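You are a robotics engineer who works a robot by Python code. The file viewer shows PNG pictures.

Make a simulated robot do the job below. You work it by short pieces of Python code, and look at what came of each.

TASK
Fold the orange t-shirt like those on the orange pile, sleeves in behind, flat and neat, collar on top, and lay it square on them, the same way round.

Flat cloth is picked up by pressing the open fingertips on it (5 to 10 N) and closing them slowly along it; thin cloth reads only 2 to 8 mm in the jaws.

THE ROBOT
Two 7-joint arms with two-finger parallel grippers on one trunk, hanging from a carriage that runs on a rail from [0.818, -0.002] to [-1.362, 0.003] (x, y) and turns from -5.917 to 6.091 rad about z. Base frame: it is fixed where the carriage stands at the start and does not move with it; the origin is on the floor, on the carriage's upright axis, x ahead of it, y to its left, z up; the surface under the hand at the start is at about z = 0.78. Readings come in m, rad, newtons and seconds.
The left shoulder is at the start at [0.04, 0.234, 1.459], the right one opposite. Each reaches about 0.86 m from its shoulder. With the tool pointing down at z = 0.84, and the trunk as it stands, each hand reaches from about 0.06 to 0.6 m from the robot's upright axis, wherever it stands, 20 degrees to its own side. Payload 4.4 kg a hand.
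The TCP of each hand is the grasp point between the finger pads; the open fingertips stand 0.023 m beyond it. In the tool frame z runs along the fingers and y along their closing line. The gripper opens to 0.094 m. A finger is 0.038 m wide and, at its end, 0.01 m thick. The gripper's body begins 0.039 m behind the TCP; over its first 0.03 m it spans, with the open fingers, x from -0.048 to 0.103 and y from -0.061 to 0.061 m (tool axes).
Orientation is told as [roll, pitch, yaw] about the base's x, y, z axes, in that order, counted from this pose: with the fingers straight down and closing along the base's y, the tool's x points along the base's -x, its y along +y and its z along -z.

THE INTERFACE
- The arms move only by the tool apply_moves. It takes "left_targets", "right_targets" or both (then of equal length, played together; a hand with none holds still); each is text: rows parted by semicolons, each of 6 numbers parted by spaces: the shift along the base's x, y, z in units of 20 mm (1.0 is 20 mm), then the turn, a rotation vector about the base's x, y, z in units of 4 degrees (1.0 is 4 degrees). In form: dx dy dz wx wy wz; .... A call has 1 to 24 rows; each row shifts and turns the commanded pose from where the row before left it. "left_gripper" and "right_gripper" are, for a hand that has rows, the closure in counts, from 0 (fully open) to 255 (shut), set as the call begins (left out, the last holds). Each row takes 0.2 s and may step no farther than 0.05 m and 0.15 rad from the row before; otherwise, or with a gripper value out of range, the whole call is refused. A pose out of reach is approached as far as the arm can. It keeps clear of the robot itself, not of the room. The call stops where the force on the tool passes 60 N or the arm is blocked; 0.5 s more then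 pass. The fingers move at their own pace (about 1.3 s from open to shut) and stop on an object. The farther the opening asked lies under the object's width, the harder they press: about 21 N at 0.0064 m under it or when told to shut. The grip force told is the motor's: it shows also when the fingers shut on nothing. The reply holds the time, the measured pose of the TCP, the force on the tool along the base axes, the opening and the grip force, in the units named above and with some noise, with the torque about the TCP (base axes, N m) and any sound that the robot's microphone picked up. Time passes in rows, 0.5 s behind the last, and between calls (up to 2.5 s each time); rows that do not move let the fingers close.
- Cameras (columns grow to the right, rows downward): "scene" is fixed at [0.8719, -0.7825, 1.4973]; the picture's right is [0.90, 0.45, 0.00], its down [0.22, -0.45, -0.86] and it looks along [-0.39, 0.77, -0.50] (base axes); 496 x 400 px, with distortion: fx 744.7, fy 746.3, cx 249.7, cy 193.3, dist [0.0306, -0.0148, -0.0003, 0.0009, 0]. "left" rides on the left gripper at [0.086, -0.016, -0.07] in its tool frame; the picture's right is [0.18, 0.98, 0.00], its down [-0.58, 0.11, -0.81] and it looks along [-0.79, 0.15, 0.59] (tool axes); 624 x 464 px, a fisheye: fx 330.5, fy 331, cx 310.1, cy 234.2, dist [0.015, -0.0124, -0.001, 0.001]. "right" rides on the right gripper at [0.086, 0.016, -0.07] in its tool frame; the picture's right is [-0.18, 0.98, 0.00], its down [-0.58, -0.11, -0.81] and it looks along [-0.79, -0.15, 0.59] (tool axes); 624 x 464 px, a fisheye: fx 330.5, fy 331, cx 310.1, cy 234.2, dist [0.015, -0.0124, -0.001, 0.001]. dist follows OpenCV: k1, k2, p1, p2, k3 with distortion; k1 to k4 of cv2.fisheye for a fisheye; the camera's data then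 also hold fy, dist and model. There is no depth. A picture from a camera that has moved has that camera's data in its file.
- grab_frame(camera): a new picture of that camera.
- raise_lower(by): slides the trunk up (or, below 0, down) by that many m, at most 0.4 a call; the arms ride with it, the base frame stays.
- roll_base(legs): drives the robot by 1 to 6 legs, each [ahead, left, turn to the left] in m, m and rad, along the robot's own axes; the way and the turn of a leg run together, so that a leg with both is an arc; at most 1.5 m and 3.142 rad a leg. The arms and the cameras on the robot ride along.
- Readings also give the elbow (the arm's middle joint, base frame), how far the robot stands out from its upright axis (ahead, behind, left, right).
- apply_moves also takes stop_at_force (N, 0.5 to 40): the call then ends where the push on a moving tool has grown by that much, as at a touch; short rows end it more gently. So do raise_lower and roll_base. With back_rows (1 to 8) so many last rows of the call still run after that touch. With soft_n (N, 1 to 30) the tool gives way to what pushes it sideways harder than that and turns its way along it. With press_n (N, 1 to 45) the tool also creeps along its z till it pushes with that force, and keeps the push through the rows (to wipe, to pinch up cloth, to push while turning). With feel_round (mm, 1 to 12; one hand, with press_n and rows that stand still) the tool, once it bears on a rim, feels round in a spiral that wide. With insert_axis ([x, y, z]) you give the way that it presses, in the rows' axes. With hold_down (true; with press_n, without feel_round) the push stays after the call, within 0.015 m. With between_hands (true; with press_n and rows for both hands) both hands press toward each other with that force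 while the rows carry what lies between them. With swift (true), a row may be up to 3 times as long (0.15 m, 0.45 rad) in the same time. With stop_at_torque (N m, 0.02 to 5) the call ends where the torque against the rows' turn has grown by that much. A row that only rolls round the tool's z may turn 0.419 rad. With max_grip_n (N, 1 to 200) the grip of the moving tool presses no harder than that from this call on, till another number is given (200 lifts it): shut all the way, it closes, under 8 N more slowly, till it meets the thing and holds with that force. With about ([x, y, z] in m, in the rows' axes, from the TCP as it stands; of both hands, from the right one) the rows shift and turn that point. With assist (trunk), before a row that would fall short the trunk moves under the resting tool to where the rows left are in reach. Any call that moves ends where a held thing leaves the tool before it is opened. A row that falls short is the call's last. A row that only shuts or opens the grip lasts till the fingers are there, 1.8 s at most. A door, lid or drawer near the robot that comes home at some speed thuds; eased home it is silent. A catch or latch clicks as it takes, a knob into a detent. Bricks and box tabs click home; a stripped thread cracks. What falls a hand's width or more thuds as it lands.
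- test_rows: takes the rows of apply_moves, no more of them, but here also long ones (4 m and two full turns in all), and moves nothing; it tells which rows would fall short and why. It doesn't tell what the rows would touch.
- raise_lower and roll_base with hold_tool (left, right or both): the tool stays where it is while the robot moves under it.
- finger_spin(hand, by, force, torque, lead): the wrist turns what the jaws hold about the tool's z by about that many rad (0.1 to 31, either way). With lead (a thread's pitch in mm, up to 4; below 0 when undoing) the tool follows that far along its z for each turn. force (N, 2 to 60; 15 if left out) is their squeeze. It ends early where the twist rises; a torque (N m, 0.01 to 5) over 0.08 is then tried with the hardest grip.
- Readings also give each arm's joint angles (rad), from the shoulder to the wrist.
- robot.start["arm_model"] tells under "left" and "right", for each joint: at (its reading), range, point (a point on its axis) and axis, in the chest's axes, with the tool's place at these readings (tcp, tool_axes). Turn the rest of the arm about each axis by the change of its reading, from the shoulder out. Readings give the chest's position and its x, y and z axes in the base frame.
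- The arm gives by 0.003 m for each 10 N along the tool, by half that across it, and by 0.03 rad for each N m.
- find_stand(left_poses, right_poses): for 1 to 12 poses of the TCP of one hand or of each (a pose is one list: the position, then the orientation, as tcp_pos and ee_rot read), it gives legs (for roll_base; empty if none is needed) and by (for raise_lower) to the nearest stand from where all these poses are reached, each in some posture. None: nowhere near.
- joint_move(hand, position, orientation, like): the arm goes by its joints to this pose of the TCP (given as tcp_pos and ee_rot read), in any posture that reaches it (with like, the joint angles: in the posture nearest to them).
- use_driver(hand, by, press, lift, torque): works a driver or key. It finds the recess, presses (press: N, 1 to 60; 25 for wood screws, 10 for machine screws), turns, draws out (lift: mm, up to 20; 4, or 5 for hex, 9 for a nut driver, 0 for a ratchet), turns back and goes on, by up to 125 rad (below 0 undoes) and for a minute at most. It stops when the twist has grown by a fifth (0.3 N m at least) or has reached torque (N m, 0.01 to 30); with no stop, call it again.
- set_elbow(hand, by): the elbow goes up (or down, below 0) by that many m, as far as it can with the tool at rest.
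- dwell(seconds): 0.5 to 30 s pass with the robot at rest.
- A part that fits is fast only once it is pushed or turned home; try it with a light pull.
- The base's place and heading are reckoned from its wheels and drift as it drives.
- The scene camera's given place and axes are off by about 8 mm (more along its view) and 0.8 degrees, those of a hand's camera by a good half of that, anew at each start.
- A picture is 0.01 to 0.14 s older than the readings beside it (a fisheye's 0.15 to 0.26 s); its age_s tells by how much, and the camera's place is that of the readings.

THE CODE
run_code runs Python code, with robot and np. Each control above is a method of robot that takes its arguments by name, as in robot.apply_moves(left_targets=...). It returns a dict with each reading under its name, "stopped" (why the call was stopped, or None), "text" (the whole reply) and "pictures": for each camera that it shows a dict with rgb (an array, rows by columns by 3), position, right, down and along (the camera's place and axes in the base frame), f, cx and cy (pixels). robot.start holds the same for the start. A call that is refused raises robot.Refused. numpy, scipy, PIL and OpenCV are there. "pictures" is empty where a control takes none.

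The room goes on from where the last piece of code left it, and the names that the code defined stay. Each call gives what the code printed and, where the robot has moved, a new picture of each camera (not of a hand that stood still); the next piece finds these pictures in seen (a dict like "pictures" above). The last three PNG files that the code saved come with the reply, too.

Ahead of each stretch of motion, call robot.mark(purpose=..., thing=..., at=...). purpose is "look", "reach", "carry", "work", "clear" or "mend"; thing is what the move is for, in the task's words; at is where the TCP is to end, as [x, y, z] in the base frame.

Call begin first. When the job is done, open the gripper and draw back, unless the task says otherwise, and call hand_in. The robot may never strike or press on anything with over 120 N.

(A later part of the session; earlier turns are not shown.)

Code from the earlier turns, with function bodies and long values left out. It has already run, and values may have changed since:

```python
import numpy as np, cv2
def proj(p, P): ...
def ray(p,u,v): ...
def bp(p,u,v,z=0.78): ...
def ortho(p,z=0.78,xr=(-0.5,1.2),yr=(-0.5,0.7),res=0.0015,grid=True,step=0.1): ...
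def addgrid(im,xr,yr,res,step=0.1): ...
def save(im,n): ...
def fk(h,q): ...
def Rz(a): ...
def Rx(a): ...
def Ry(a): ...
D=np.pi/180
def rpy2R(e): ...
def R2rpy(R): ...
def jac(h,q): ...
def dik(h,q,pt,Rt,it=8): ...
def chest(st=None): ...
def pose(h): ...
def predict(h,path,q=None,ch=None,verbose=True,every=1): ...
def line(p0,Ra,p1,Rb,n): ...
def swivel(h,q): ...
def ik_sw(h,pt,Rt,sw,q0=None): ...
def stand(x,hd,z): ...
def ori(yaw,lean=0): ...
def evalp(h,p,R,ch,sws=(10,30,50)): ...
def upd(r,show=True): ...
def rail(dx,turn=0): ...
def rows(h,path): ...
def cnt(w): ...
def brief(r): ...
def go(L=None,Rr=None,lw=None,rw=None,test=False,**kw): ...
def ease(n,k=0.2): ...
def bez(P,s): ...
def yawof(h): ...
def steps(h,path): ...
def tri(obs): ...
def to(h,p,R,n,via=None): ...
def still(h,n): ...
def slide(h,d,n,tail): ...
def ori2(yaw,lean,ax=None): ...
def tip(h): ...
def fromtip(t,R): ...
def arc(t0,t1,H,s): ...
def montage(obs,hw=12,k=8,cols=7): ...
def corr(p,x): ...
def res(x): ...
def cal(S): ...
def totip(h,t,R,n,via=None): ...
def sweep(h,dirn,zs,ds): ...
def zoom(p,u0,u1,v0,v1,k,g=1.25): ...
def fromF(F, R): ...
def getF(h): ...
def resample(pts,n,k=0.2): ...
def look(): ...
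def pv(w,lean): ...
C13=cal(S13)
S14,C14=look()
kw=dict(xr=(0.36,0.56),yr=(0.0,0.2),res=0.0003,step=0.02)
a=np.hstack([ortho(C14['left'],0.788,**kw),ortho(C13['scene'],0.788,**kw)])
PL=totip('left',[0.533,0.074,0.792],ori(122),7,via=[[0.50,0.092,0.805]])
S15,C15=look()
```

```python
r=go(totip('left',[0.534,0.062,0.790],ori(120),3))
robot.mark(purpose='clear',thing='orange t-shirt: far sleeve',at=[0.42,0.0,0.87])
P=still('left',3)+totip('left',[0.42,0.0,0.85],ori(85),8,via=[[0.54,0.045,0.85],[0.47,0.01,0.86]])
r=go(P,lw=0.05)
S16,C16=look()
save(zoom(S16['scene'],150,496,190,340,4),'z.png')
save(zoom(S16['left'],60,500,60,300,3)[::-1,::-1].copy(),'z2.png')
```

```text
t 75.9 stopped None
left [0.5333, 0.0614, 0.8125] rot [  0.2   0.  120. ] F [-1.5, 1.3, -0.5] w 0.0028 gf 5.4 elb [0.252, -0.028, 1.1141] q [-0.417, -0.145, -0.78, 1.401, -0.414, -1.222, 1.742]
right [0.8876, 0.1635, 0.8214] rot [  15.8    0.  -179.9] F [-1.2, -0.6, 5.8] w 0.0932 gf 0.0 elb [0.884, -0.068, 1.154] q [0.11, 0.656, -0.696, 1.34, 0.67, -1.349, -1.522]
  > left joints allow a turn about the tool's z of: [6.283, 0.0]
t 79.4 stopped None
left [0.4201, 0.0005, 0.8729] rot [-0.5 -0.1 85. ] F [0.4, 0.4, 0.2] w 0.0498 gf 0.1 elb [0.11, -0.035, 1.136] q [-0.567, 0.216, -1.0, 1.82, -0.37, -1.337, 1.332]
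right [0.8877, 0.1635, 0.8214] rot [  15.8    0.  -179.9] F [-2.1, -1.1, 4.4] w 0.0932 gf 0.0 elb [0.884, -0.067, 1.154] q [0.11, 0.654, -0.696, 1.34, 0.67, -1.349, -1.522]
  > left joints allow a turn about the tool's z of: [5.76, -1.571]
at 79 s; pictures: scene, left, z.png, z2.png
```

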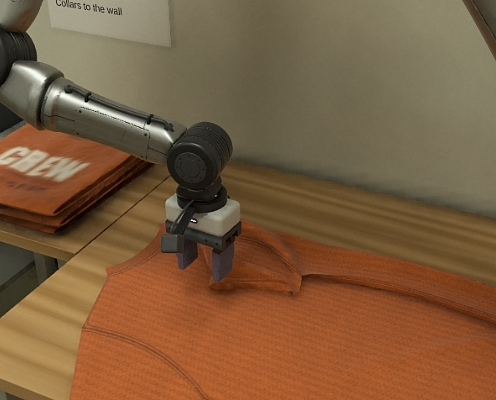

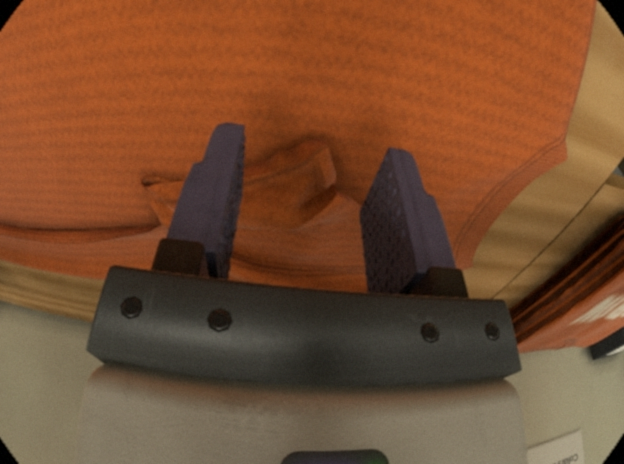

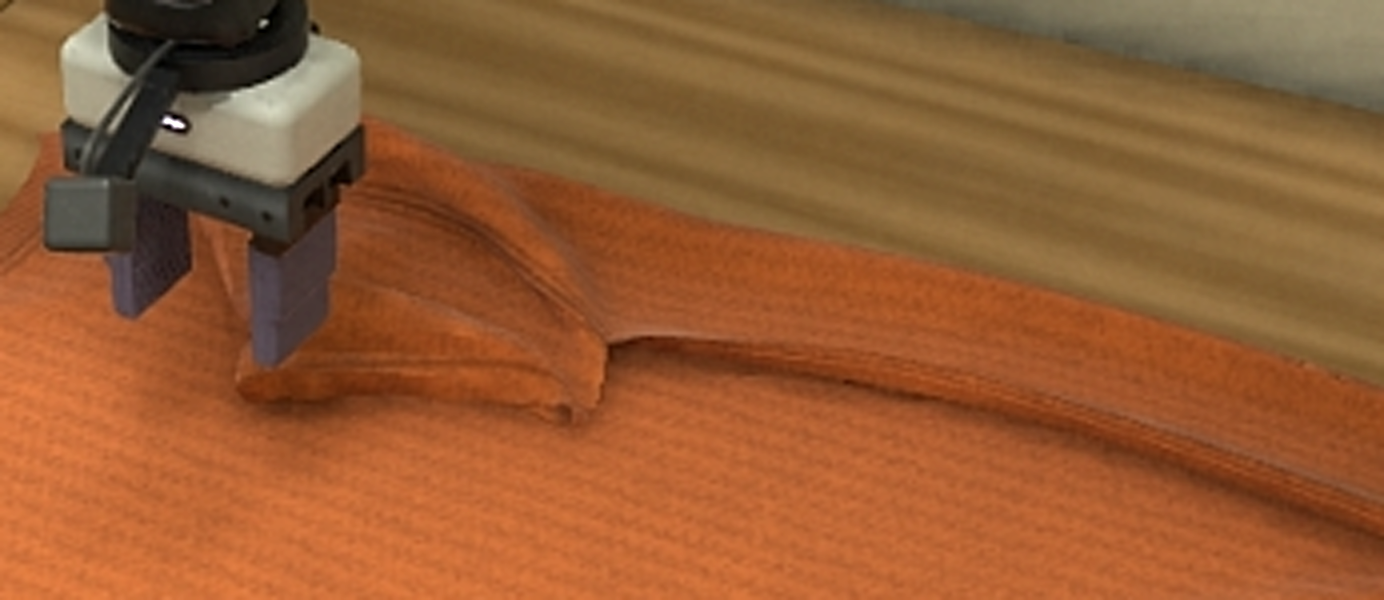

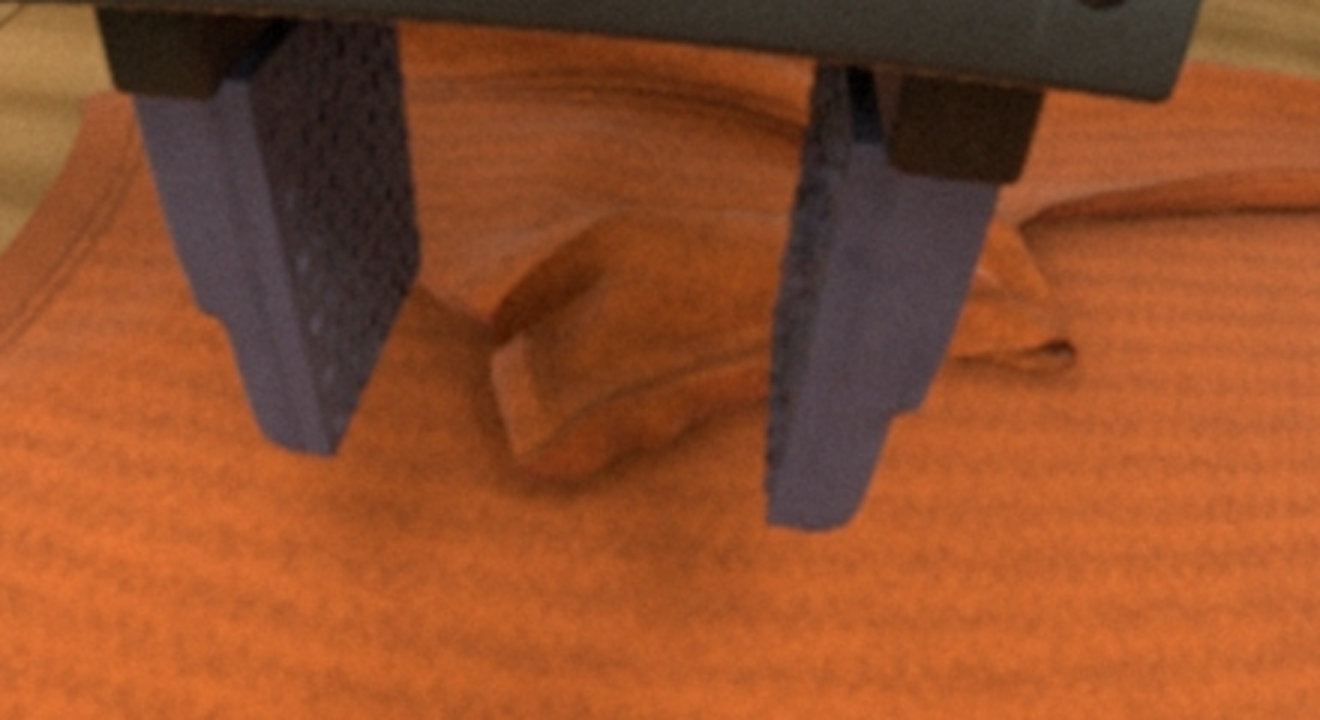

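```python
n=12
for tgt,yw,ln in (([0.405,-0.275,0.765],85,0),([0.405,-0.275,0.765],85,15),([0.405,-0.275,0.765],60,0)):
    PL=totip('left',tgt,ori2(yw,ln,0),n,via=[[0.41,-0.2,0.87],[0.405,-0.275,0.84]])
    predict('left',PL,every=6); go(PL,test=True)
for yw in (180,135,90):
    PR=totip('right',[0.9,-0.15,0.79],ori(yw),n,via=[[0.888,0.16,0.87],[0.9,-0.12,0.85]])
    a=predict('right',PR,every=4); print(max(o[2][3][0] for o in a)); go(None,PR,test=True)
```

```text
l 0 [ 0.419 -0.02   0.875] elb [ 0.109 -0.046  1.142] wr [ 0.418 -0.02   1.037] q [-0.6   0.21 -1.02  1.81 -0.41 -1.32  1.36] err 0.000
l 6 [ 0.407 -0.235  0.856] elb [ 0.148 -0.128  1.186] wr [ 0.407 -0.235  1.018] q [-0.79  0.04 -1.2   1.31 -0.82 -1.09  1.8 ] err 0.000
l 11 [ 0.405 -0.275  0.788] elb [ 0.218 -0.118  1.167] wr [ 0.405 -0.275  0.95 ] q [-0.69 -0.12 -1.21  0.82 -0.93 -0.9   2.08] err 0.000
every row is in reach
l 0 [ 0.419 -0.02   0.875] elb [ 0.109 -0.046  1.142] wr [ 0.418 -0.022  1.037] q [-0.6   0.21 -1.02  1.81 -0.42 -1.32  1.37] err 0.000
l 6 [ 0.407 -0.239  0.856] elb [ 0.161 -0.134  1.188] wr [ 0.407 -0.264  1.016] q [-0.79  0.   -1.23  1.21 -1.03 -1.14  1.96] err 0.000
l 11 [ 0.405 -0.281  0.787] elb [ 0.302 -0.12   1.179] wr [ 0.405 -0.323  0.944] q [-0.64 -0.34 -1.32  0.3  -1.26 -1.03  2.56] err 0.000
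left hand would fall short: row 10, 11, 12 (row 10: the arm would meet the robot's body; short by 0.019 m and 0.017 rad; the last pose is in reach with the trunk moved by -0.1 m; with assist the robot looks for a place from which the rows are in reach)
l 0 [ 0.419 -0.02   0.875] elb [ 0.109 -0.044  1.141] wr [ 0.418 -0.02   1.037] q [-0.59  0.21 -1.03  1.81 -0.41 -1.32  1.35] err 0.000
l 6 [ 0.407 -0.235  0.856] elb [ 0.147 -0.115  1.175] wr [ 0.407 -0.235  1.018] q [-0.74  0.06 -1.27  1.32 -0.77 -1.14  1.58] err 0.000
l 11 [ 0.405 -0.275  0.788] elb [ 0.217 -0.107  1.158] wr [ 0.405 -0.275  0.95 ] q [-0.64 -0.11 -1.33  0.82 -0.84 -0.94  1.68] err 0.000
every row is in reach
r 0 [0.888 0.163 0.829] elb [ 0.888 -0.073  1.157] wr [0.888 0.205 0.985] q [ 0.1   0.67 -0.69  1.38  0.67 -1.36 -1.51] err 0.000
r 4 [0.892 0.062 0.867] elb [ 0.924 -0.174  1.218] wr [0.892 0.088 1.026] q [-0.23  0.92 -0.59  1.71  0.69 -1.18 -1.39] err 0.000
r 8 [ 0.899 -0.102  0.845] elb [ 0.93  -0.253  1.29 ] wr [ 0.899 -0.093  1.006] q [-0.67  1.07 -0.51  1.7   0.57 -0.66 -1.3 ] err 0.000
r 11 [ 0.9   -0.15   0.813] elb [ 0.911 -0.267  1.28 ] wr [ 0.9   -0.15   0.975] q [-0.72  1.01 -0.53  1.54  0.53 -0.45 -1.34] err 0.000
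0.9345790653136988
every row is in reach
r 0 [0.888 0.163 0.829] elb [ 0.887 -0.073  1.157] wr [0.888 0.205 0.985] q [ 0.1   0.67 -0.68  1.38  0.67 -1.36 -1.49] err 0.000
r 4 [0.893 0.062 0.867] elb [ 0.911 -0.182  1.209] wr [0.897 0.088 1.026] q [-0.27  0.88 -0.49  1.71  0.7  -1.21 -1.15] err 0.000
r 8 [ 0.899 -0.102  0.845] elb [ 0.897 -0.279  1.276] wr [ 0.902 -0.093  1.006] q [-0.77  0.95 -0.29  1.69  0.64 -0.73 -0.9 ] err 0.000
r 11 [ 0.9   -0.15   0.813] elb [ 0.868 -0.297  1.266] wr [ 0.9   -0.15   0.975] q [-0.82  0.86 -0.26  1.54  0.64 -0.55 -0.87] err 0.000
0.9138662221080138
every row is in reach
r 0 [0.888 0.163 0.829] elb [ 0.886 -0.073  1.156] wr [0.889 0.206 0.985] q [ 0.09  0.67 -0.67  1.37  0.67 -1.36 -1.47] err 0.000
r 4 [0.893 0.062 0.867] elb [ 0.897 -0.188  1.199] wr [0.902 0.089 1.026] q [-0.3   0.83 -0.4   1.69  0.71 -1.25 -0.91] err 0.000
r 8 [ 0.9   -0.103  0.845] elb [ 0.852 -0.301  1.254] wr [ 0.905 -0.094  1.006] q [-0.82  0.79 -0.08  1.68  0.68 -0.84 -0.52] err 0.000
r 11 [ 0.9   -0.15   0.813] elb [ 0.807 -0.317  1.24 ] wr [ 0.9   -0.15   0.975] q [-0.85  0.65  0.01  1.54  0.69 -0.7  -0.4 ] err 0.000
0.8970973194935099
every row is in reach
at 79 s; pictures: scene
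```

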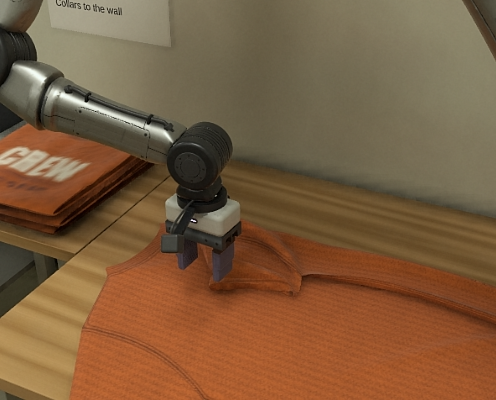

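```python
PL=totip('left',[0.405,-0.275,0.83],ori(88),12,via=[[0.41,-0.2,0.87]])
PR=totip('right',[0.912,-0.166,0.82],ori(135),12,via=[[0.888,0.16,0.87],[0.9,-0.12,0.85]])
print(steps('left',PL),steps('right',PR))
robot.mark(purpose='reach',thing='orange t-shirt: near sleeve tip and near hem corner',at=[0.405,-0.275,0.853])
r=go(PL,PR,lw=0.07,rw=0.052)
S17,C17=look()
a=ortho(C17['left'],0.782,xr=(0.28,0.58),yr=(-0.34,-0.1),res=0.0004,step=0.02)
b=ortho(C17['right'],0.7845,xr=(0.76,0.98),yr=(-0.24,0.0),res=0.0004,step=0.02)
save(np.hstack([a,b]),'o1.png')
save(ortho(C17['scene'],0.79,xr=(0.15,0.9),yr=(-0.3,0.3),res=0.0007,step=0.05),'o2.png')
```

```text
(np.float64(0.035), np.float64(0.005)) (np.float64(0.045), np.float64(0.081))
t 83.0 stopped None
left [0.4051, -0.2744, 0.8535] rot [-0.1  0.1 87.7] F [0.9, -0.8, 2.7] w 0.0698 gf 0.1 elb [0.165, -0.14, 1.193] q [-0.813, -0.012, -1.213, 1.173, -0.901, -1.052, 1.948]
right [0.9101, -0.1656, 0.8421] rot [  0.7  -0.1 135.1] F [-0.9, -0.1, 0.6] w 0.052 gf 0.1 elb [0.882, -0.307, 1.297] q [-0.935, 0.923, -0.183, 1.616, 0.693, -0.541, -0.869]
  > left joints allow a turn about the tool's z of: [4.538, -1.222]
  > right joints allow a turn about the tool's z of: [6.283, -4.363]
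at 83 s; pictures: scene, right, left, o1.png, o2.png
```

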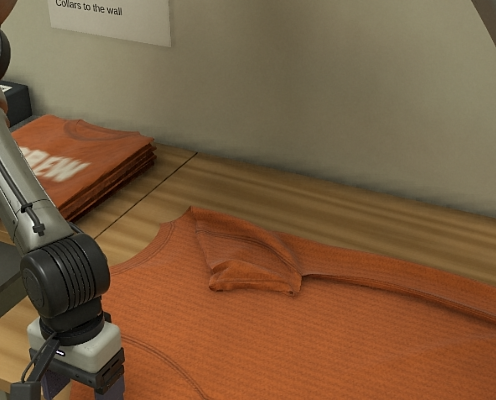

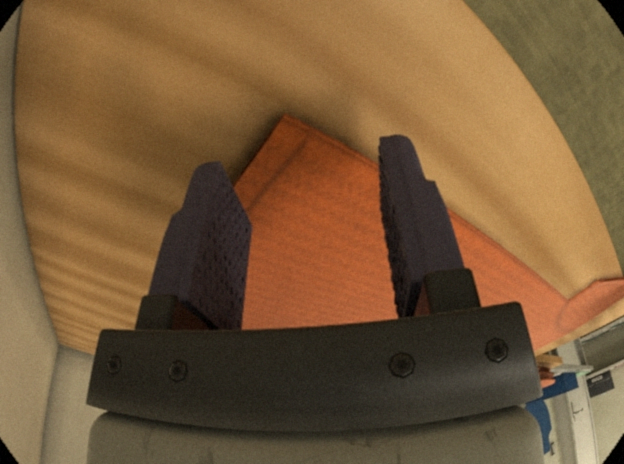

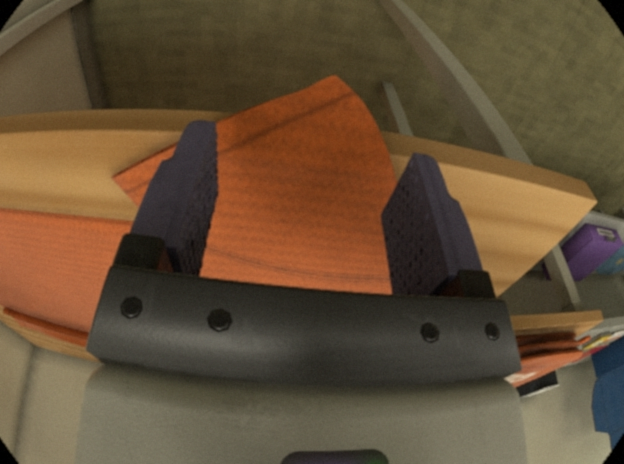

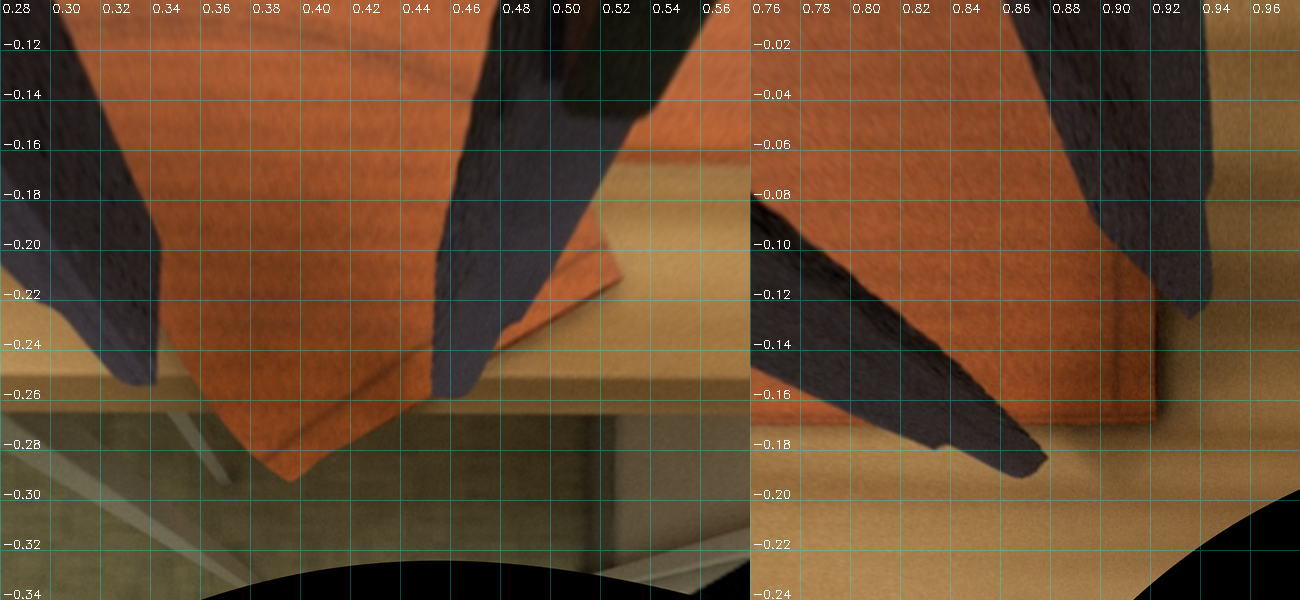

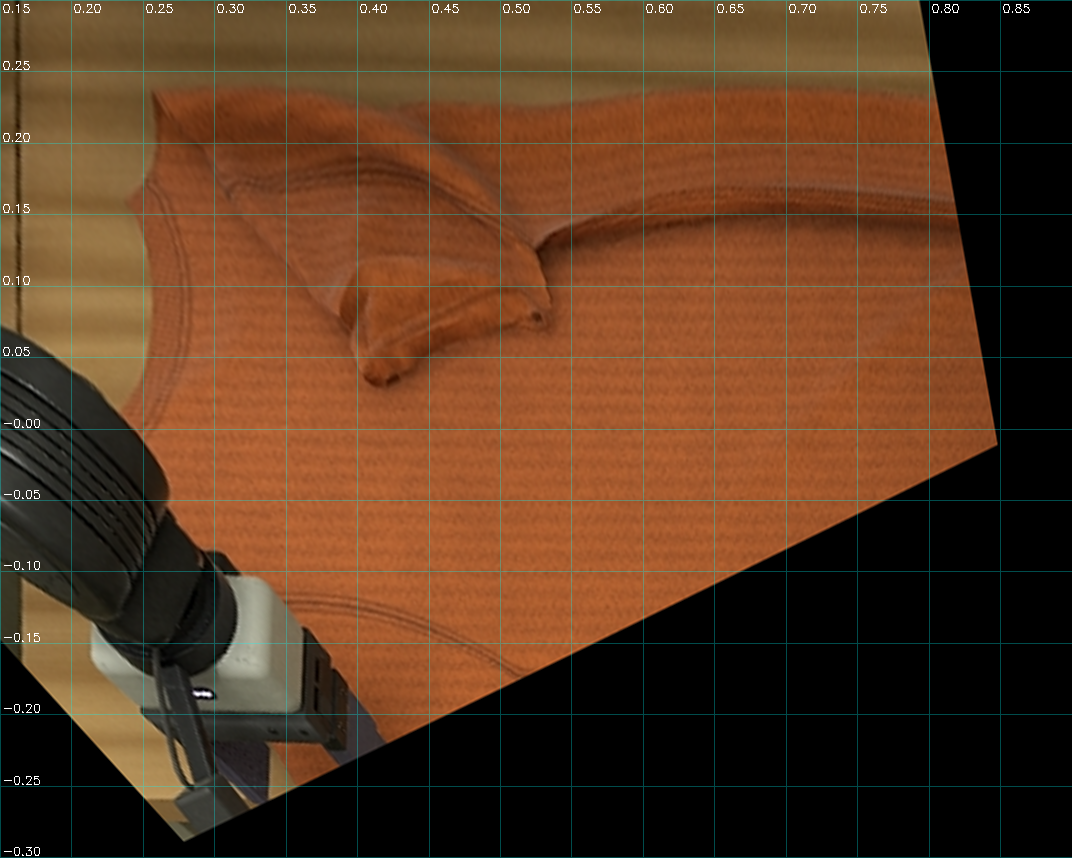

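```python
PL=totip('left',[0.401,-0.289,0.763],ori(84),6,via=[[0.402,-0.29,0.82]])
PR=totip('right',[0.9135,-0.1605,0.7812],ori(135),6)
go(PL,PR,test=True)
robot.mark(purpose='reach',thing='orange t-shirt: near sleeve tip and near hem corner',at=[0.401,-0.289,0.786])
r=go(PL,PR)
S18,C18=look()
print(r['left_tcp_pos'],r['right_ft_force'])
```

```text
left hand would fall short: row 5 (row 5: the arm would meet the robot's body; short by 0.009 m and 0.0 rad; the last pose is in reach with the trunk moved by -0.05 m; with assist the robot looks for a place from which the rows are in reach)
t 84.4 stopped None
left [0.4022, -0.289, 0.8077] rot [ 0.2 -0.3 84.9] F [-0.1, 0.9, 1.3] w 0.0698 gf 0.0 elb [0.207, -0.124, 1.173] q [-0.71, -0.099, -1.274, 0.874, -0.913, -0.963, 2.089]
right [0.9136, -0.1615, 0.8078] rot [ -0.2   0.2 135. ] F [0.3, 0.6, 1.0] w 0.052 gf 0.1 elb [0.871, -0.294, 1.266] q [-0.81, 0.869, -0.265, 1.48, 0.703, -0.508, -0.93]
  > left hand out of reach, approached as far as the arm can: row 5 (row 5: the arm would meet the robot's body; short by 0.009 m and 0.0 rad)
  > left joints allow a turn about the tool's z of: [3.84, -0.175]
  > right joints allow a turn about the tool's z of: [6.283, -4.538]
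[0.4022, -0.289, 0.8077] [0.3, 0.6, 1.0]
at 84 s; pictures: scene, right, left
```

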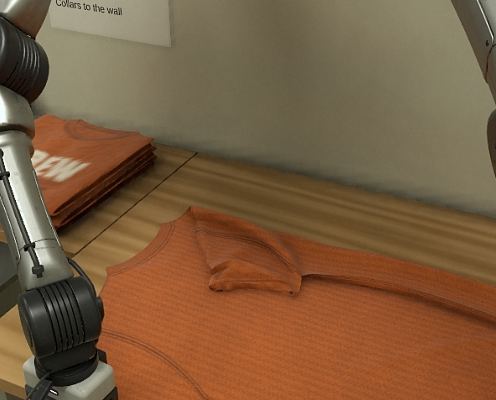

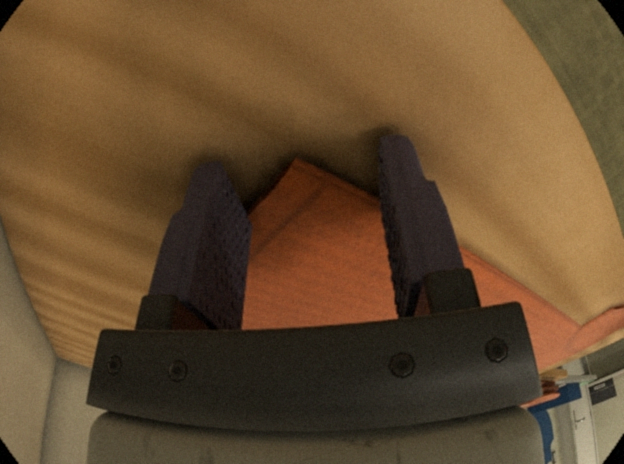

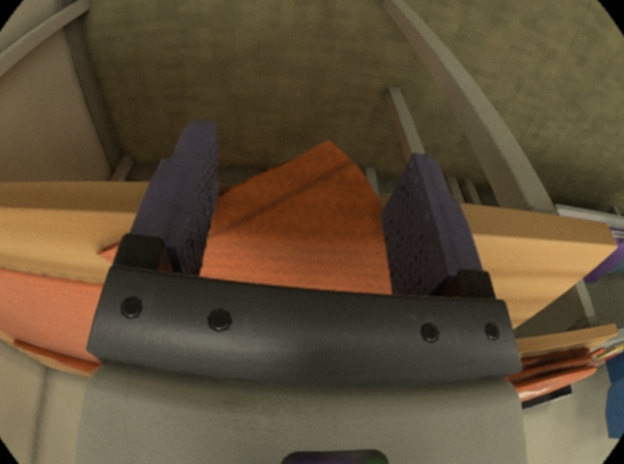

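```python
print('tip',tri([(C17['left'],335,75),(C18['left'],330,140)]))
print('corner',tri([(C17['right'],285,115),(C18['right'],297,157)]))
r=upd(robot.raise_lower(by=-0.05,hold_tool='both'),False); brief(r); print(r['chest position'])
def ok(L=None,Rr=None):
    a={}
    if L is not None: a['left_targets']=rows('left',L)
    if Rr is not None: a['right_targets']=rows('right',Rr)
    t=robot.test_rows(**a)['text']
    if 'every row' not in t: print(t)
    return 'every row' in t
PL=totip('left',[0.401,-0.288,0.763],ori(84),3)
PR=totip('right',[0.9135,-0.1605,0.7812],ori(135),3)
if ok(PL,PR): r=go(PL,PR)
```

```text
tip (array([ 0.3906, -0.2772,  0.7498]), [array([0.1, 0. ]), array([-0.1, -0. ])])
corner (array([ 0.9173, -0.1601,  0.7704]), [array([ 0.6, -0.1]), array([-0.7,  0.1])])
t 85.9 stopped None
left [0.4009, -0.2892, 0.8077] rot [ 0.3 -0.2 84.9] F [0.7, 1.1, -0.8] w 0.0698 gf 0.0 elb [0.168, -0.138, 1.14] q [-0.794, -0.014, -1.285, 1.134, -0.894, -1.087, 1.972]
right [0.9137, -0.1612, 0.8086] rot [ -0.2   0.2 135. ] F [0.3, 0.8, 1.1] w 0.052 gf 0.1 elb [0.886, -0.312, 1.26] q [-0.99, 0.941, -0.133, 1.676, 0.661, -0.557, -0.827]
[0.4315, -0.0014, 1.4085]
t 86.9 stopped None
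left [0.402, -0.2879, 0.7855] rot [ 0.   0.2 84.4] F [1.1, -1.7, 3.1] w 0.0698 gf 0.0 elb [0.181, -0.131, 1.132] q [-0.759, -0.042, -1.274, 1.042, -0.888, -1.03, 1.995]
right [0.9139, -0.1604, 0.8055] rot [  0.   -0.2 135. ] F [-0.3, -0.7, 6.9] w 0.052 gf 0.0 elb [0.887, -0.309, 1.257] q [-0.974, 0.944, -0.15, 1.662, 0.679, -0.55, -0.838]
  > left joints allow a turn about the tool's z of: [4.189, -1.047]
  > right joints allow a turn about the tool's z of: [6.283, -4.189]
at 87 s; pictures: scene, left
```

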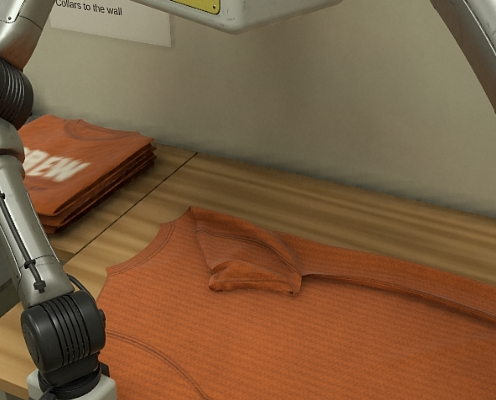

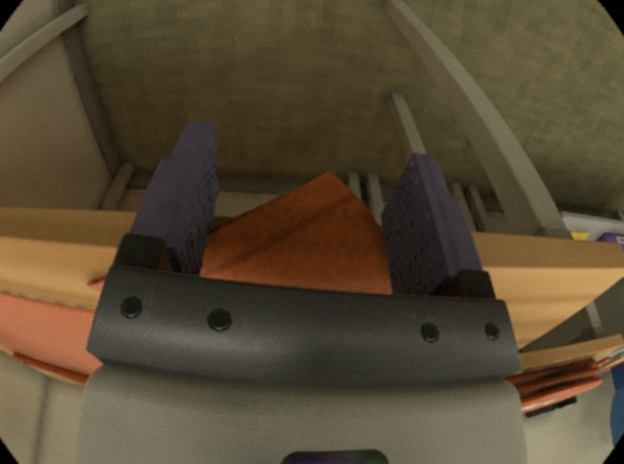

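```python
S19,C19=look()
print('tip',tri([(C17['left'],335,75),(C18['left'],330,140),(C19['left'],329,172)]))
print('tip',tri([(C18['left'],330,140),(C19['left'],329,172)]))
for z in (0.75,0.76,0.77,0.78): print(z,bp(C17['left'],335,75,z).round(3),bp(C19['left'],329,172,z).round(3))
save(np.hstack([zoom(S19['left'],150,480,100,300,2),zoom(S19['right'],150,480,100,300,2)]),'z.png')
```

```text
tip (array([ 0.3917, -0.2789,  0.7529]), [array([-0.8, -0.5]), array([-1.5,  1. ]), array([ 2.7, -0.6])])
tip (array([ 0.3932, -0.286 ,  0.7612]), [array([-2. , -0.2]), array([2.2, 0.3])])
0.75 [ 0.391 -0.277  0.75 ] [ 0.392 -0.276  0.75 ]
0.76 [ 0.392 -0.282  0.76 ] [ 0.394 -0.285  0.76 ]
0.77 [ 0.394 -0.287  0.77 ] [ 0.395 -0.294  0.77 ]
0.78 [ 0.395 -0.292  0.78 ] [ 0.397 -0.303  0.78 ]
at 87 s; pictures: z.png
```

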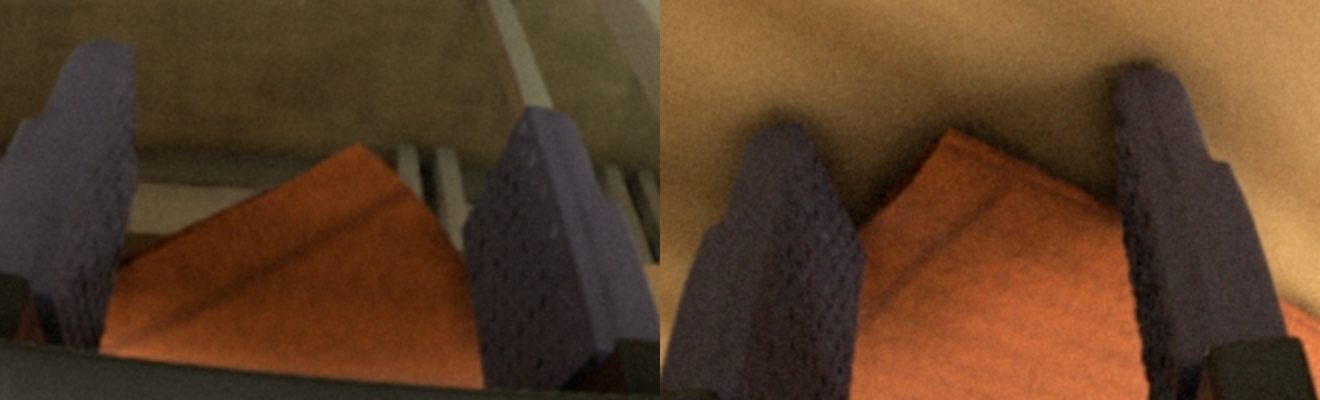

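```python
PL=totip('left',[0.398,-0.284,0.746],ori(84),2)
if ok(PL):
    robot.mark(purpose='reach',thing='orange t-shirt: near sleeve tip',at=[0.398,-0.284,0.769])
    r=go(PL)
    r=go(still('left',5),still('right',5),lw=0,rw=0,max_grip_n=8)
    S20,C20=look()
    save(np.hstack([zoom(S20['left'],150,480,100,300,2),zoom(S20['right'],150,480,100,300,2)]),'z.png')
```

```text
t 87.8 stopped None
left [0.398, -0.284, 0.7691] rot [-0.1  0.2 83.9] F [0.5, -1.8, 1.8] w 0.0698 gf 0.0 elb [0.187, -0.126, 1.126] q [-0.735, -0.052, -1.267, 0.983, -0.888, -0.99, 2.012]
right [0.9138, -0.1605, 0.8053] rot [ -0.2  -0.3 134.9] F [0.2, -0.6, 8.0] w 0.052 gf 0.0 elb [0.886, -0.31, 1.257] q [-0.976, 0.942, -0.148, 1.662, 0.677, -0.545, -0.838]
  > left joints allow a turn about the tool's z of: [4.189, -1.047]
t 92.5 stopped None
left [0.3985, -0.2835, 0.7691] rot [ 0.1 -0.2 84. ] F [0.3, -1.3, -0.3] w 0.0 gf 13.9 elb [0.189, -0.1259, 1.126] q [-0.735, -0.058, -1.265, 0.977, -0.895, -0.995, 2.018]
right [0.9141, -0.16, 0.8054] rot [ -0.3  -0.5 134.7] F [0.7, 1.2, 7.1] w 0.0032 gf 8.7 elb [0.887, -0.309, 1.258] q [-0.976, 0.944, -0.15, 1.66, 0.682, -0.539, -0.836]
  > left joints allow a turn about the tool's z of: [4.189, -1.047]
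  > right joints allow a turn about the tool's z of: [6.283, -4.189]
at 93 s; pictures: scene, right, left, z.png
```

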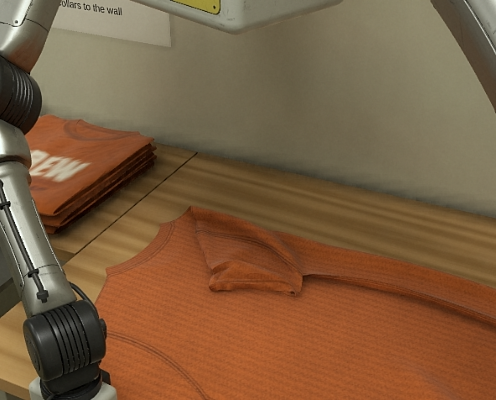

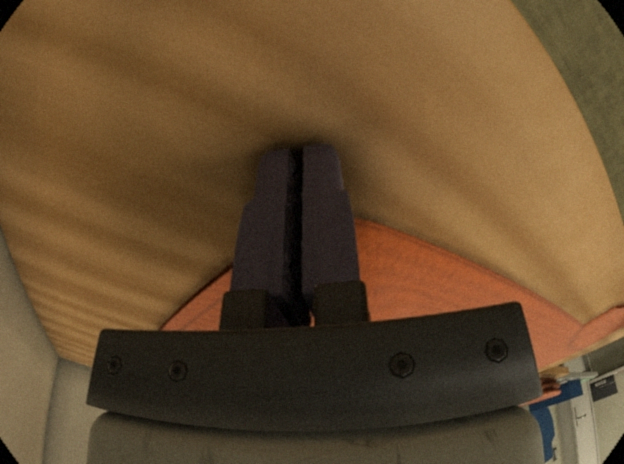

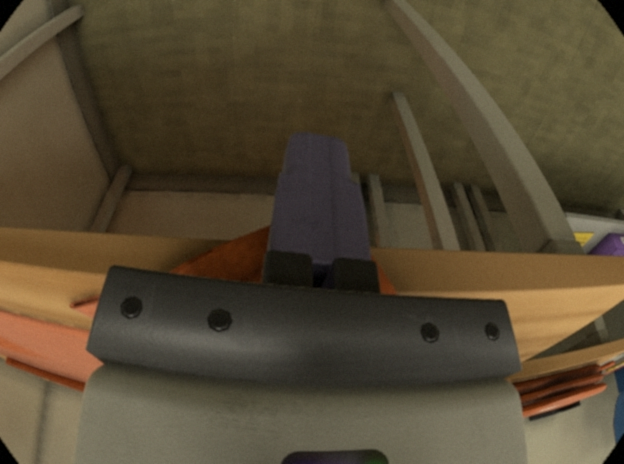

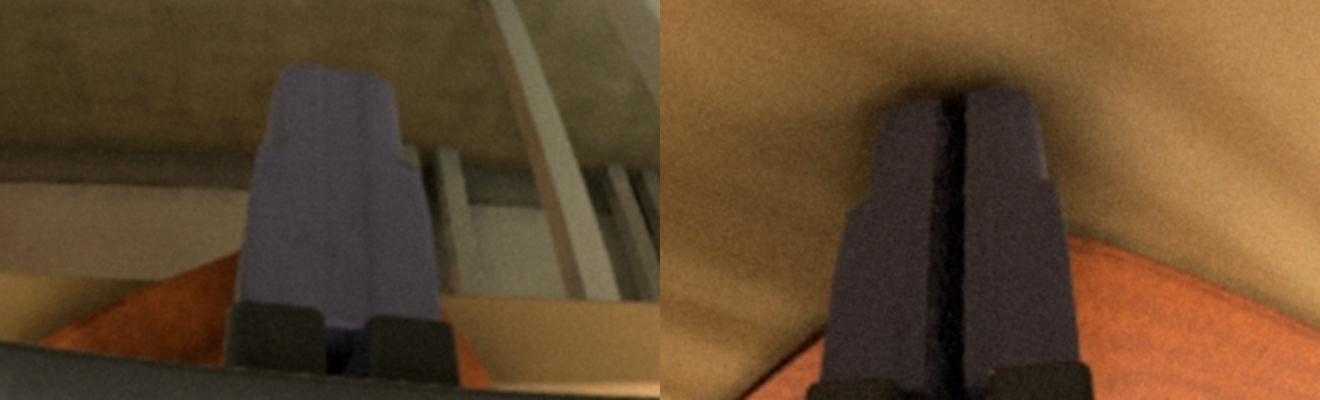

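```python
robot.mark(purpose='mend',thing='orange t-shirt: near sleeve tip',at=[0.408,-0.203,0.805])
t0=tip('left')
pts=[t0,[0.399,-0.286,0.775],[0.402,-0.279,0.795],[0.406,-0.258,0.801],[0.408,-0.241,0.795],[0.408,-0.238,0.7818]]
P,s=resample(pts,6)
PL=[fromtip(p,ori(84)) for p in P]+[fromtip([0.408,-0.238,0.7818],ori(84))]+[fromtip([0.408,-0.238+0.035*x,0.7818],ori(84)) for x in ease(4)]
if ok(PL): r=go(PL,lw=0.056)
S21,C21=look()
```

```text
t 95.0 stopped None
left [0.4076, -0.2033, 0.8058] rot [-0.2  0.5 83.8] F [0.8, -1.4, 3.3] w 0.0556 gf 0.0 elb [0.135, -0.11, 1.125] q [-0.745, 0.091, -1.204, 1.412, -0.726, -1.138, 1.71]
right [0.914, -0.1601, 0.8054] rot [ -0.3  -0.5 134.7] F [-0.2, 1.3, 7.6] w 0.0032 gf 9.5 elb [0.887, -0.309, 1.258] q [-0.977, 0.946, -0.148, 1.662, 0.682, -0.539, -0.834]
  > left joints allow a turn about the tool's z of: [4.538, -1.571]
at 95 s; pictures: scene, left
```

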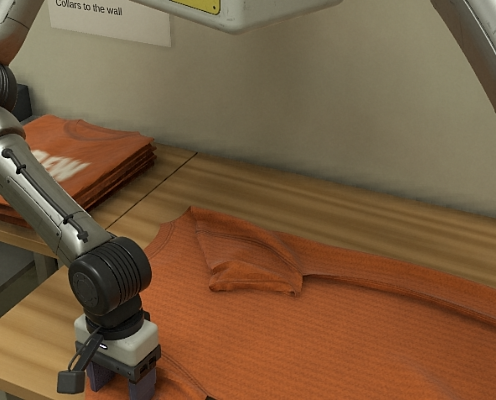

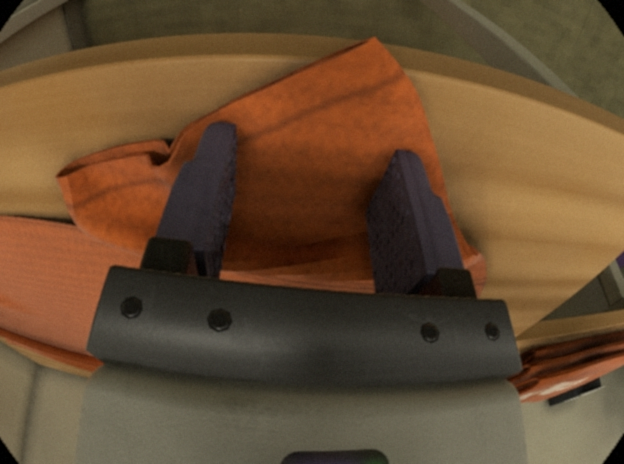

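```python
T=bp(C21['left'],373,38,0.7845); a=bp(C21['left'],422,120,0.7845); b=bp(C21['left'],240,97,0.7845); print(T,a,b)
bis=(a-T)/np.linalg.norm(a-T)+(b-T)/np.linalg.norm(b-T); bis/=np.linalg.norm(bis); yw=np.arctan2(bis[1],bis[0])/D; print(bis,yw)
g=T+0.012*bis; g[2]=0.7812; t0=tip('left')
P,s=resample([t0,t0+[0,-0.002,0.014],(t0+g)/2+[0,0,0.018],g+[0,0.002,0.014],g],6)
PL=[fromtip(p,ori(84+(yw-84)*x)) for p,x in zip(P,s)]
robot.mark(purpose='reach',thing='orange t-shirt: near sleeve tip',at=list(PL[-1][0].round(3)))
if ok(PL):
    r=go(PL,lw=0.052)
    S22,C22=look(); save(zoom(S22['left'],150,480,100,300,2),'z.png')
    if r['left_ft_force'][2]>2.5: r=go(still('left',4),lw=0,max_grip_n=10)
```

```text
[ 0.39333695 -0.25863143  0.7845    ] [ 0.37077065 -0.23215393  0.7845    ] [ 0.43216406 -0.23537057  0.7845    ]
[0.16189937 0.98680727 0.        ] 80.68284029919631
t 96.8 stopped None
left [0.3954, -0.2463, 0.8053] rot [ 0.  -0.5 80.7] F [-0.6, 1.2, 6.1] w 0.0516 gf 0.0 elb [0.142, -0.121, 1.132] q [-0.77, 0.063, -1.258, 1.29, -0.819, -1.11, 1.798]
right [0.914, -0.1601, 0.8054] rot [ -0.3  -0.5 134.7] F [-0.6, 1.6, 7.5] w 0.0032 gf 9.3 elb [0.887, -0.309, 1.258] q [-0.976, 0.944, -0.15, 1.66, 0.682, -0.539, -0.836]
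  > left joints allow a turn about the tool's z of: [4.538, -1.396]
t 100.5 stopped None
left [0.3962, -0.2473, 0.8054] rot [-0.2 -0.4 80.6] F [0.7, -1.3, 5.3] w 0.0048 gf 10.8 elb [0.142, -0.122, 1.132] q [-0.77, 0.063, -1.257, 1.288, -0.82, -1.107, 1.794]
right [0.9141, -0.1601, 0.8054] rot [ -0.3  -0.5 134.7] F [-0.8, 1.8, 7.3] w 0.0032 gf 9.7 elb [0.887, -0.309, 1.258] q [-0.976, 0.944, -0.15, 1.662, 0.682, -0.539, -0.836]
  > left joints allow a turn about the tool's z of: [4.538, -1.396]
at 101 s; pictures: scene, left, z.png
```

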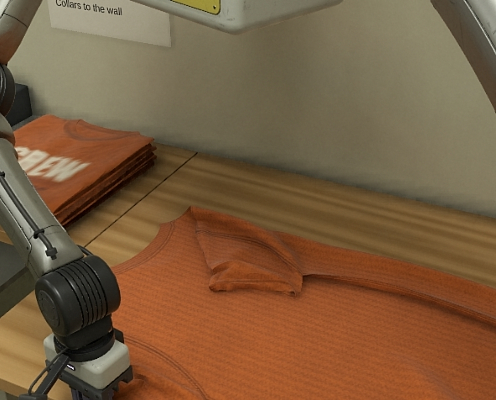

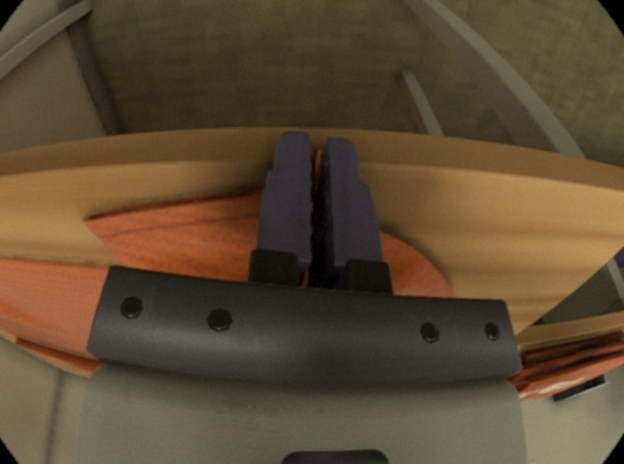

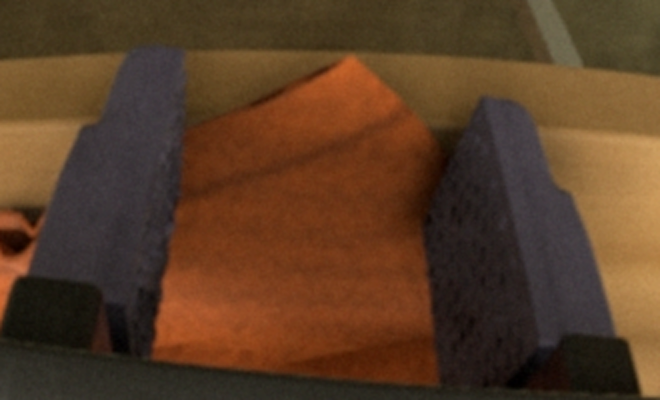

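```python
FL,FR=getF('left'),getF('right'); print(FL,FR)
n=20; ss=ease(n,0.15)
def arcL(s):
    a=np.pi*s; rad=0.174+(0.192-0.174)*min(1,s*5)-0.004*s
    return np.array([FL[0]-0.003*s,-0.054-rad*np.cos(a),0.783+0.183*np.sin(a)*(1-0.12*s)+0.030*s**1.0*min(1,s*1.0)])
PL=[fromF(arcL(s),ori2(80.6+9*s,-45*s,0)) for s in ss]
PR=[fromF(arc(FR,[0.903,0.012,0.797],0.055,s),ori2(135,-38*s,0)) for s in ss]
print(steps('left',PL),steps('right',PR))
a=predict('left',PL,every=4); b=predict('right',PR,every=4)
print(max(o[2][3][1] for o in a),max(o[2][3][0] for o in b),ok(PL,PR))
print([round(float(np.hypot(arcL(s)[1]+0.054,arcL(s)[2]-0.785)),3) for s in ss])
```

```text
[ 0.39941518 -0.22841093  0.78253375] [ 0.90067161 -0.14636789  0.78257222]
(np.float64(0.035), np.float64(0.045)) (np.float64(0.015), np.float64(0.037))
l 0 [ 0.396 -0.248  0.816] elb [ 0.137 -0.124  1.136] wr [ 0.396 -0.245  0.978] q [-0.79  0.08 -1.26  1.34 -0.8  -1.13  1.76] err 0.000
l 4 [ 0.396 -0.216  0.924] elb [ 0.085 -0.133  1.168] wr [ 0.396 -0.188  1.084] q [-0.9   0.2  -1.25  1.83 -0.62 -1.36  1.51] err 0.000
l 8 [ 0.396 -0.097  0.988] elb [ 0.077 -0.109  1.15 ] wr [ 0.396 -0.042  1.14 ] q [-0.84  0.23 -1.09  2.27 -0.29 -1.7   1.24] err 0.000
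l 12 [0.396 0.036 0.971] elb [ 0.117 -0.051  1.092] wr [0.396 0.117 1.112] q [-0.62  0.17 -0.72  2.31  0.19 -1.98  1.08] err 0.000
l 16 [0.396 0.124 0.891] elb [0.145 0.022 1.054] wr [0.396 0.228 1.015] q [-0.4   0.15 -0.5   1.97  0.51 -1.98  0.97] err 0.000
l 19 [0.396 0.137 0.843] elb [0.16  0.043 1.046] wr [0.396 0.251 0.957] q [-0.33  0.13 -0.46  1.74  0.56 -1.91  0.89] err 0.000
r 0 [ 0.914 -0.159  0.809] elb [ 0.889 -0.309  1.259] wr [ 0.914 -0.157  0.971] q [-0.98  0.95 -0.14  1.68  0.67 -0.57 -0.82] err 0.000
r 4 [ 0.914 -0.138  0.844] elb [ 0.91  -0.299  1.274] wr [ 0.914 -0.114  1.004] q [-1.    1.02 -0.1   1.82  0.67 -0.82 -0.72] err 0.000
r 8 [ 0.915 -0.087  0.869] elb [ 0.929 -0.268  1.258] wr [ 0.915 -0.04   1.024] q [-0.81  1.06 -0.17  1.9   0.72 -1.14 -0.67] err 0.000
r 12 [ 0.916 -0.03   0.868] elb [ 0.926 -0.225  1.205] wr [0.916 0.04  1.014] q [-0.49  0.99 -0.32  1.84  0.75 -1.46 -0.69] err 0.000
r 16 [0.916 0.009 0.842] elb [ 0.91  -0.175  1.154] wr [0.916 0.099 0.976] q [-0.24  0.86 -0.45  1.66  0.72 -1.66 -0.74] err 0.000
r 19 [0.916 0.016 0.823] elb [ 0.901 -0.154  1.136] wr [0.916 0.115 0.951] q [-0.16  0.8  -0.51  1.54  0.69 -1.7  -0.77] err 0.000
0.04342805547104206 0.93003940420279 True
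[0.175, 0.178, 0.183, 0.185, 0.186, 0.183, 0.181, 0.179, 0.178, 0.178, 0.179, 0.181, 0.184, 0.187, 0.19, 0.192, 0.193, 0.193, 0.191, 0.19]
at 101 s; pictures: scene
```

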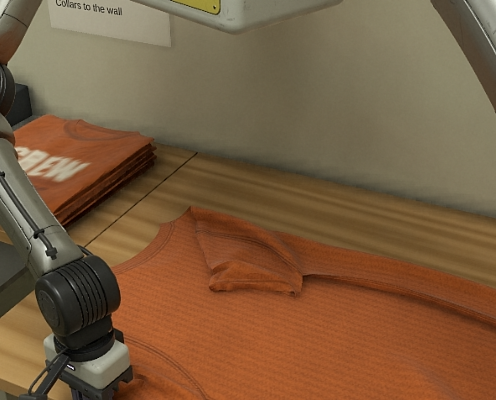

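```python
robot.mark(purpose='work',thing='orange t-shirt: fold near side and sleeve in',at=list(PL[-1][0].round(3)))
r=go(PL,PR)
S23,C23=look()
save(zoom(S23['scene'],70,496,170,400,3),'z.png')
save(ortho(C23['scene'],0.788,xr=(0.15,0.9),yr=(-0.2,0.3),res=0.0006,step=0.05),'o2.png')
```

```text
t 105.0 stopped None
left [0.3952, 0.1373, 0.8407] rot [-0.3 44.8 89.1] F [1.3, -2.5, -0.5] w 0.0046 gf 10.5 elb [0.119, 0.105, 1.049] q [-0.206, 0.311, -0.702, 1.735, 0.785, -1.758, 1.077]
right [0.916, 0.0155, 0.8217] rot [ 29.4  25.8 142. ] F [-0.1, 0.6, -0.1] w 0.003 gf 9.0 elb [0.9, -0.152, 1.135] q [-0.157, 0.796, -0.51, 1.532, 0.689, -1.707, -0.778]
  > left joints allow a turn about the tool's z of: [4.363, -2.269]
  > right joints allow a turn about the tool's z of: [4.887, -2.443]
at 107 s; pictures: scene, right, left, z.png, o2.png
```

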